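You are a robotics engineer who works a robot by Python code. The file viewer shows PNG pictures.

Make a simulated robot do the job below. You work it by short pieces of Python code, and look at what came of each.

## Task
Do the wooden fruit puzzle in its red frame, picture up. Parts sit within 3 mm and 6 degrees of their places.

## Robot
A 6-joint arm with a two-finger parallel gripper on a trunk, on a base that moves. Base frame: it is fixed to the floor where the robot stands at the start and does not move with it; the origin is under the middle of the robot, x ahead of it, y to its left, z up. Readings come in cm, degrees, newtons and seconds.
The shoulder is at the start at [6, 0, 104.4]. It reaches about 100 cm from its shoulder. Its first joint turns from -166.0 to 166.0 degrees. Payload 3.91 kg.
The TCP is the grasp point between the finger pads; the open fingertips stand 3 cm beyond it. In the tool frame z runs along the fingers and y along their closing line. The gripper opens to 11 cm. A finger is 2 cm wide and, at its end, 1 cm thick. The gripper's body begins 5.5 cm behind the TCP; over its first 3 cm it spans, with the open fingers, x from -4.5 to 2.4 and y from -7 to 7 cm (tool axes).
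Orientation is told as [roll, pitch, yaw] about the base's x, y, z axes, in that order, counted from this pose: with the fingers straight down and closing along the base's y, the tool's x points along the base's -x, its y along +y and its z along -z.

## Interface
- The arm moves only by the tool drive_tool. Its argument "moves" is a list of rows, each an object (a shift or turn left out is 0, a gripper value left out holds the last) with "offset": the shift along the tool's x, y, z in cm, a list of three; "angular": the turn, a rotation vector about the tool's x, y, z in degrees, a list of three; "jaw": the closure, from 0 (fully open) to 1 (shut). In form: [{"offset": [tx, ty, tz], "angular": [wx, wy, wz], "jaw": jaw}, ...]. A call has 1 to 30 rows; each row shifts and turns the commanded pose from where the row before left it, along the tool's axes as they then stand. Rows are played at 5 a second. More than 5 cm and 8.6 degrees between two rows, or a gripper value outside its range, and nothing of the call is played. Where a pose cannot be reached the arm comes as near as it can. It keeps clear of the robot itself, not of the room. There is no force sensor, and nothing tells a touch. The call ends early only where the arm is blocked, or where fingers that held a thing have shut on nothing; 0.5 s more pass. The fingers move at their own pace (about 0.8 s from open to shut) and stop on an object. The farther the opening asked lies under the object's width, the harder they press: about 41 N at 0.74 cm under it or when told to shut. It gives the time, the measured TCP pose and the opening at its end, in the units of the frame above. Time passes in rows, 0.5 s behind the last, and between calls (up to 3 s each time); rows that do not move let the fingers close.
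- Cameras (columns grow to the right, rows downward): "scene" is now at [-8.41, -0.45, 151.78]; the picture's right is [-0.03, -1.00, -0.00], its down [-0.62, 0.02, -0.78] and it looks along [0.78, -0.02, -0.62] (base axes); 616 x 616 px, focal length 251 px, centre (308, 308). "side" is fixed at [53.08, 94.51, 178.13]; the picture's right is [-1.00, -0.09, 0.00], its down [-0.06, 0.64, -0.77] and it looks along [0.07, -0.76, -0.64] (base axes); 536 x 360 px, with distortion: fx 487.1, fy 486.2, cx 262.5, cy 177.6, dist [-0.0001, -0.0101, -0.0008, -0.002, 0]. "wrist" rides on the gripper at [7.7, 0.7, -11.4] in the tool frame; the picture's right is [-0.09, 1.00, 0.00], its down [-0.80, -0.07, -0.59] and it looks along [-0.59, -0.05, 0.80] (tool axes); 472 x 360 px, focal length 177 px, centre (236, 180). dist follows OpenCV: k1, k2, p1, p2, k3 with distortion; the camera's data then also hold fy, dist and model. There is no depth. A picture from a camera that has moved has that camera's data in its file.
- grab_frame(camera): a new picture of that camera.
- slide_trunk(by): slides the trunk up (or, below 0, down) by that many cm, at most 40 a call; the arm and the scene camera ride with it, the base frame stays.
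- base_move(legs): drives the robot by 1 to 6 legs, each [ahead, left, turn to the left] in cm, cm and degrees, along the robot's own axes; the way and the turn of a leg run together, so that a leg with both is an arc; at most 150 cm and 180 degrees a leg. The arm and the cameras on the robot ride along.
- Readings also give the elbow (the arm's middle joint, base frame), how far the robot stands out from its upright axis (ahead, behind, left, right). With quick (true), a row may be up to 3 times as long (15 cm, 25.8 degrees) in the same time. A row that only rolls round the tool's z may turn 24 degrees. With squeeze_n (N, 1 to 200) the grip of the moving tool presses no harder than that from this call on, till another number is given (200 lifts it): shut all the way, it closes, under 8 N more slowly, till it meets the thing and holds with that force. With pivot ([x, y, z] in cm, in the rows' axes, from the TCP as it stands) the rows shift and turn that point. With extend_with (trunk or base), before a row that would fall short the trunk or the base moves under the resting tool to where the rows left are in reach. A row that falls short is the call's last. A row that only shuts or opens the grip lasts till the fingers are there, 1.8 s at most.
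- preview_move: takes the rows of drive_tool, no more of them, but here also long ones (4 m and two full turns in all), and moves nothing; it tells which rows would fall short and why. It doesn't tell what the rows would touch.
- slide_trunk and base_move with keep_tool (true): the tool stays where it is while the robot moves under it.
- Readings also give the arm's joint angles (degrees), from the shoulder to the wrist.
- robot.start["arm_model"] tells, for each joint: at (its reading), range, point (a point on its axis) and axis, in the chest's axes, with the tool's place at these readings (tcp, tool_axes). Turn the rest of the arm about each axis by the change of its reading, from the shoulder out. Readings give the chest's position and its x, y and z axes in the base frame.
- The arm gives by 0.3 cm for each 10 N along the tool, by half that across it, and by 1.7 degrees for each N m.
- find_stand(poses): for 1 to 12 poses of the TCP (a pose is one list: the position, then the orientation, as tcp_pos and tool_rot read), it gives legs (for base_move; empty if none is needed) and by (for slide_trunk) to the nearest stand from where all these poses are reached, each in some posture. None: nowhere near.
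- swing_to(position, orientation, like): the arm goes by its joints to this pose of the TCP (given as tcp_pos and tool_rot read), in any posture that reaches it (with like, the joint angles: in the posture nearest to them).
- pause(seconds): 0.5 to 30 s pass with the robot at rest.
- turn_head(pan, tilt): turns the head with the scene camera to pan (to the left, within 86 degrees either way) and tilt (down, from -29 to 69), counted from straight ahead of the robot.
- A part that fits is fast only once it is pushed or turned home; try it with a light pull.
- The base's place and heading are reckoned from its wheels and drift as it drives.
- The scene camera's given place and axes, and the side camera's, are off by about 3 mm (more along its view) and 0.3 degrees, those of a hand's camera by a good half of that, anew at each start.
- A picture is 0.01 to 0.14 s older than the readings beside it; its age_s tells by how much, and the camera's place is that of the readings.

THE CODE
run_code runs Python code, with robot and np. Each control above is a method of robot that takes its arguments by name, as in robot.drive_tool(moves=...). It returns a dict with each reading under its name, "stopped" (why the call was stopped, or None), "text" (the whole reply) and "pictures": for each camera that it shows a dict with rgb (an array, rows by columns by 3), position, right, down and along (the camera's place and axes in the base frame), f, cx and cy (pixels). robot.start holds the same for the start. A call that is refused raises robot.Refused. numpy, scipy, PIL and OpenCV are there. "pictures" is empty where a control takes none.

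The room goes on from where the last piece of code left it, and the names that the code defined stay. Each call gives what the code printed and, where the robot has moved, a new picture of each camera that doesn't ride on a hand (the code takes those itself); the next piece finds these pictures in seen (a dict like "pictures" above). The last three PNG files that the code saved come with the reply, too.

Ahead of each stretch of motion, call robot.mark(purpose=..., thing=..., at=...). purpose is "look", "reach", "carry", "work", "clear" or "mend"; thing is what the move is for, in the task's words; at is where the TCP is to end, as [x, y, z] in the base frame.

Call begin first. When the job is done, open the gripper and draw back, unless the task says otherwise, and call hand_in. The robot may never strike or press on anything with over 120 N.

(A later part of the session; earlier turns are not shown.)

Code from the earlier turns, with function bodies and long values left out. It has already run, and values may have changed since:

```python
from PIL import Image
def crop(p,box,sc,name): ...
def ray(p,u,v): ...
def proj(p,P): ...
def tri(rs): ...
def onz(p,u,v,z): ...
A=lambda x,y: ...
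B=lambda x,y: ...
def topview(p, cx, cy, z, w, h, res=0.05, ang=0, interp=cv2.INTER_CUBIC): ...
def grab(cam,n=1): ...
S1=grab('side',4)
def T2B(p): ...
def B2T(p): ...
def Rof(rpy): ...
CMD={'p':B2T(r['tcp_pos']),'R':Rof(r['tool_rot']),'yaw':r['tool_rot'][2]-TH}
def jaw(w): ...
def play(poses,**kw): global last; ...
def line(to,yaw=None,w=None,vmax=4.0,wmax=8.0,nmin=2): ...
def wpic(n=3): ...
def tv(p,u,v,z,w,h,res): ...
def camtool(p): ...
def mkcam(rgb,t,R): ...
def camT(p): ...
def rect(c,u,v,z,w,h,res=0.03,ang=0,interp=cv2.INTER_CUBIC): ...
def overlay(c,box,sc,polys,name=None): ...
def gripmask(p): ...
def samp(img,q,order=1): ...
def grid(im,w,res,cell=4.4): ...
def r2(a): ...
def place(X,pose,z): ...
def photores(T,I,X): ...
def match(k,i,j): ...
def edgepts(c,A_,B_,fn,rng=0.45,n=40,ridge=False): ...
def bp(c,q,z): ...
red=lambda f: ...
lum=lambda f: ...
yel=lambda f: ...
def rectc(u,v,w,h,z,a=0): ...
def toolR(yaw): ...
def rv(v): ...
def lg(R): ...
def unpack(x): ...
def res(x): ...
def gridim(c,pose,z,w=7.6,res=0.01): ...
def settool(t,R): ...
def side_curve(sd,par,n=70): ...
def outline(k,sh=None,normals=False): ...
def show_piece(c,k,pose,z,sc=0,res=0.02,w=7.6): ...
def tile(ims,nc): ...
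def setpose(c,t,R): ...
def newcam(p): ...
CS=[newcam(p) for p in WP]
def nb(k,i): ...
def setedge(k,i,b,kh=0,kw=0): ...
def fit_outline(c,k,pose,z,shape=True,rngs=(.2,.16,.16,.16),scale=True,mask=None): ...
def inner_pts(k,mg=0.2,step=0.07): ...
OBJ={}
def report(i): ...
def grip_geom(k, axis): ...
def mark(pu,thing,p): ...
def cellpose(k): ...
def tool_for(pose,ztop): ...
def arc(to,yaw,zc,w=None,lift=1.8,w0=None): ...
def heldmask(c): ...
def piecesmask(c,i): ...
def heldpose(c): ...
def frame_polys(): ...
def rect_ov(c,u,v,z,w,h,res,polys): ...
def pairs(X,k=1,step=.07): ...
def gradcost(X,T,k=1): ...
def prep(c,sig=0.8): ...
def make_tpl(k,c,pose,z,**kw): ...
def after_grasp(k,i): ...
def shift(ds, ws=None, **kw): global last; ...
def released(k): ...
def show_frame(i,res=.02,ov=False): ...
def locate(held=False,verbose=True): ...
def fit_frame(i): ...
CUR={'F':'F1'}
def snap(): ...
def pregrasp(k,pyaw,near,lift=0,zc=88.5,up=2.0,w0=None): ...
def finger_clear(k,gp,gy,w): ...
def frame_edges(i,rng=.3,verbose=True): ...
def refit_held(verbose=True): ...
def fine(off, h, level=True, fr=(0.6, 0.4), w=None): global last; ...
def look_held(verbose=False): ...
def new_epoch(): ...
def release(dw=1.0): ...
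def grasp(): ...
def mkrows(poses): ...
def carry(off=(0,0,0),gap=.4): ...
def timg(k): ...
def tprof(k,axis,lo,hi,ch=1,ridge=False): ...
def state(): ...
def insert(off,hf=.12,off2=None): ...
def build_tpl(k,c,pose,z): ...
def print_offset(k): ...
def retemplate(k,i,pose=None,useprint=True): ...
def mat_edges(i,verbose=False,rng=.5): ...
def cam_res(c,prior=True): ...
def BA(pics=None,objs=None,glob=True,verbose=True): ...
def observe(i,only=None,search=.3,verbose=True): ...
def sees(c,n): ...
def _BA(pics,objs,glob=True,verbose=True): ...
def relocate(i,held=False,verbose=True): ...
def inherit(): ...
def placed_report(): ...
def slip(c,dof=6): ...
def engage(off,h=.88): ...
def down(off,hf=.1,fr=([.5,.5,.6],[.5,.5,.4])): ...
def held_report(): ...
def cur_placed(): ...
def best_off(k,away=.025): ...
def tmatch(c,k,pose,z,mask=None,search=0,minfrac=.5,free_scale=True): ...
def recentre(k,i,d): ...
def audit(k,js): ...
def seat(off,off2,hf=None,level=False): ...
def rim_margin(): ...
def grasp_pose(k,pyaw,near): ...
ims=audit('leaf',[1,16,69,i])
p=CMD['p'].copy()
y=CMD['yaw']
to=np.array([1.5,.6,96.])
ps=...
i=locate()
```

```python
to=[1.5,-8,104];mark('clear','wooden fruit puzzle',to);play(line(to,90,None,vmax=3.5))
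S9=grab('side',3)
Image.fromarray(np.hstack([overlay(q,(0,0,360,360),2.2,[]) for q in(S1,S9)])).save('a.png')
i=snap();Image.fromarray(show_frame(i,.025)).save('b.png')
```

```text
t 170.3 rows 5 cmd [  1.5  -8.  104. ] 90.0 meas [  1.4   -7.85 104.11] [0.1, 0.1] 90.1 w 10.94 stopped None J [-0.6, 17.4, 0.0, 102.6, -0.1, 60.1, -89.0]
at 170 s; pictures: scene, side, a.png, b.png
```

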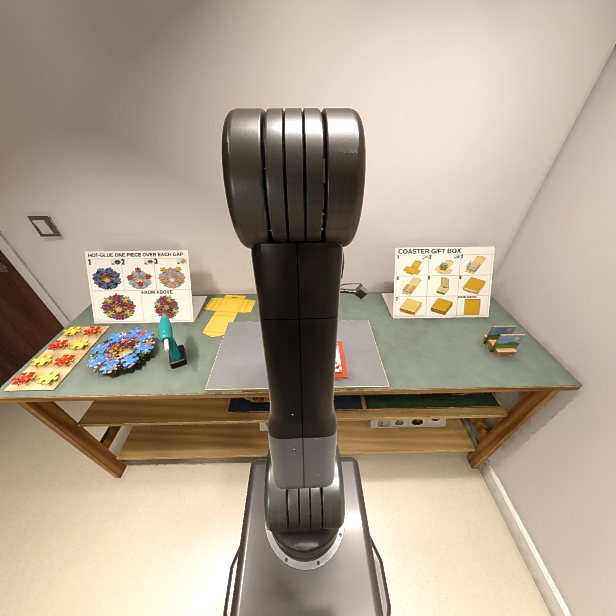

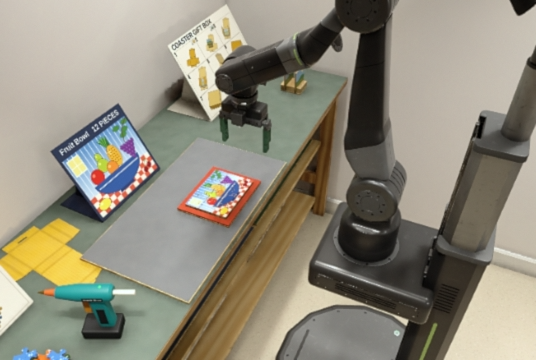

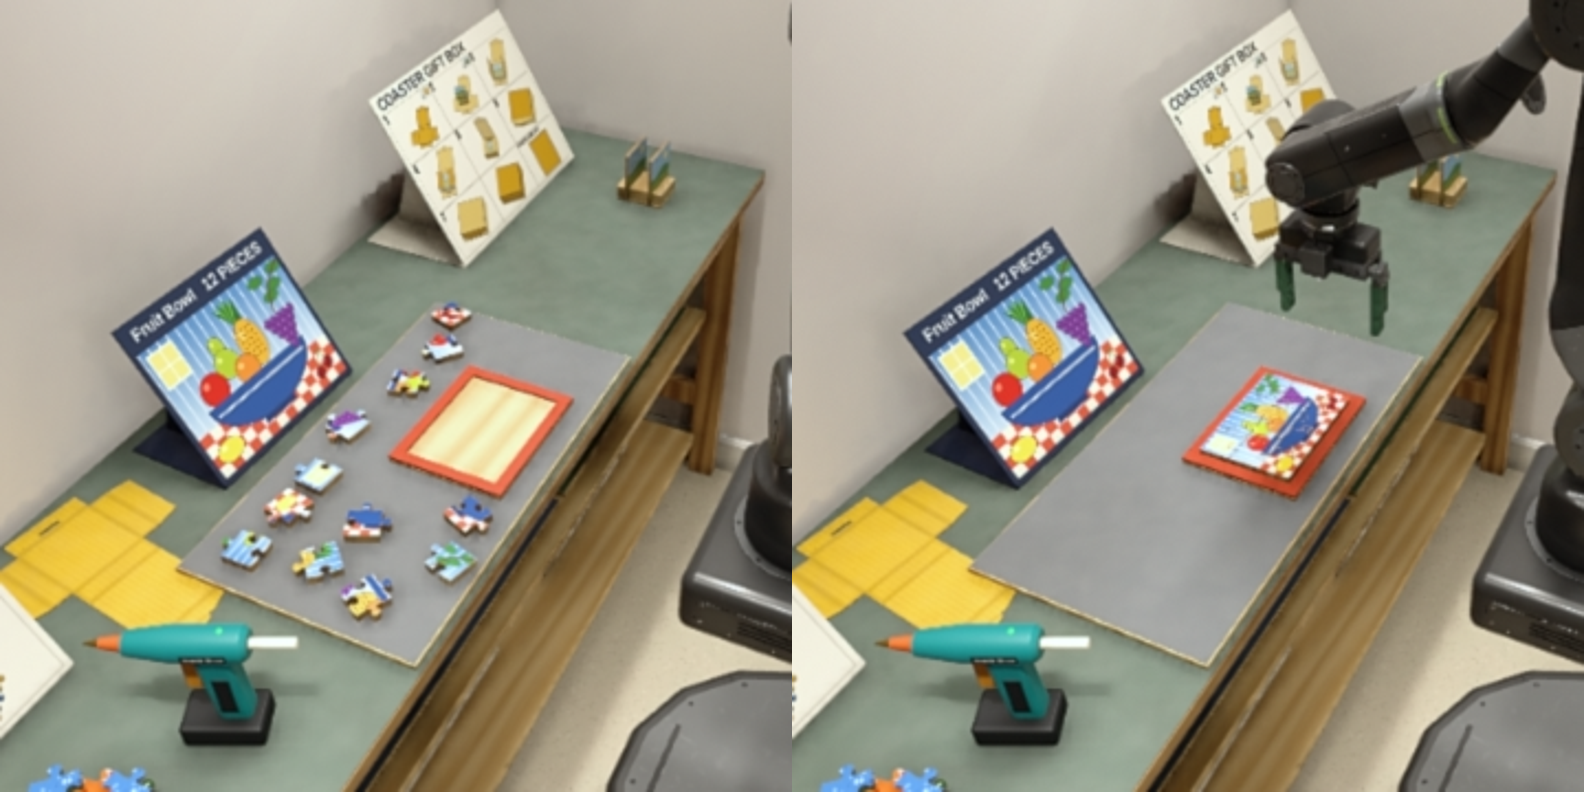

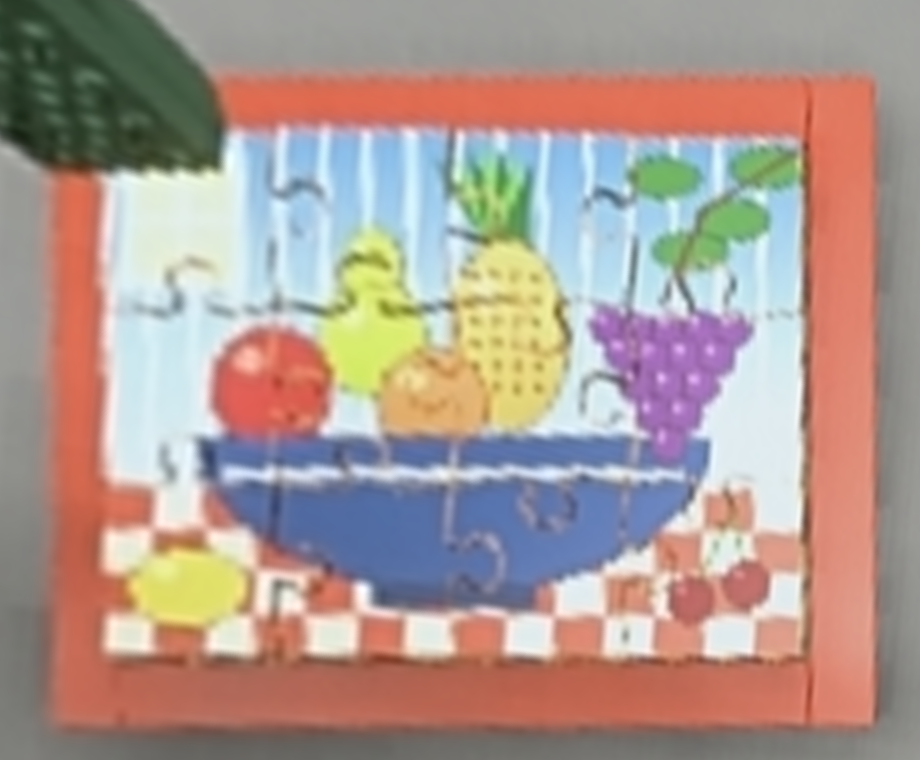

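Request:
hand_in()

```text
Handed in.
```

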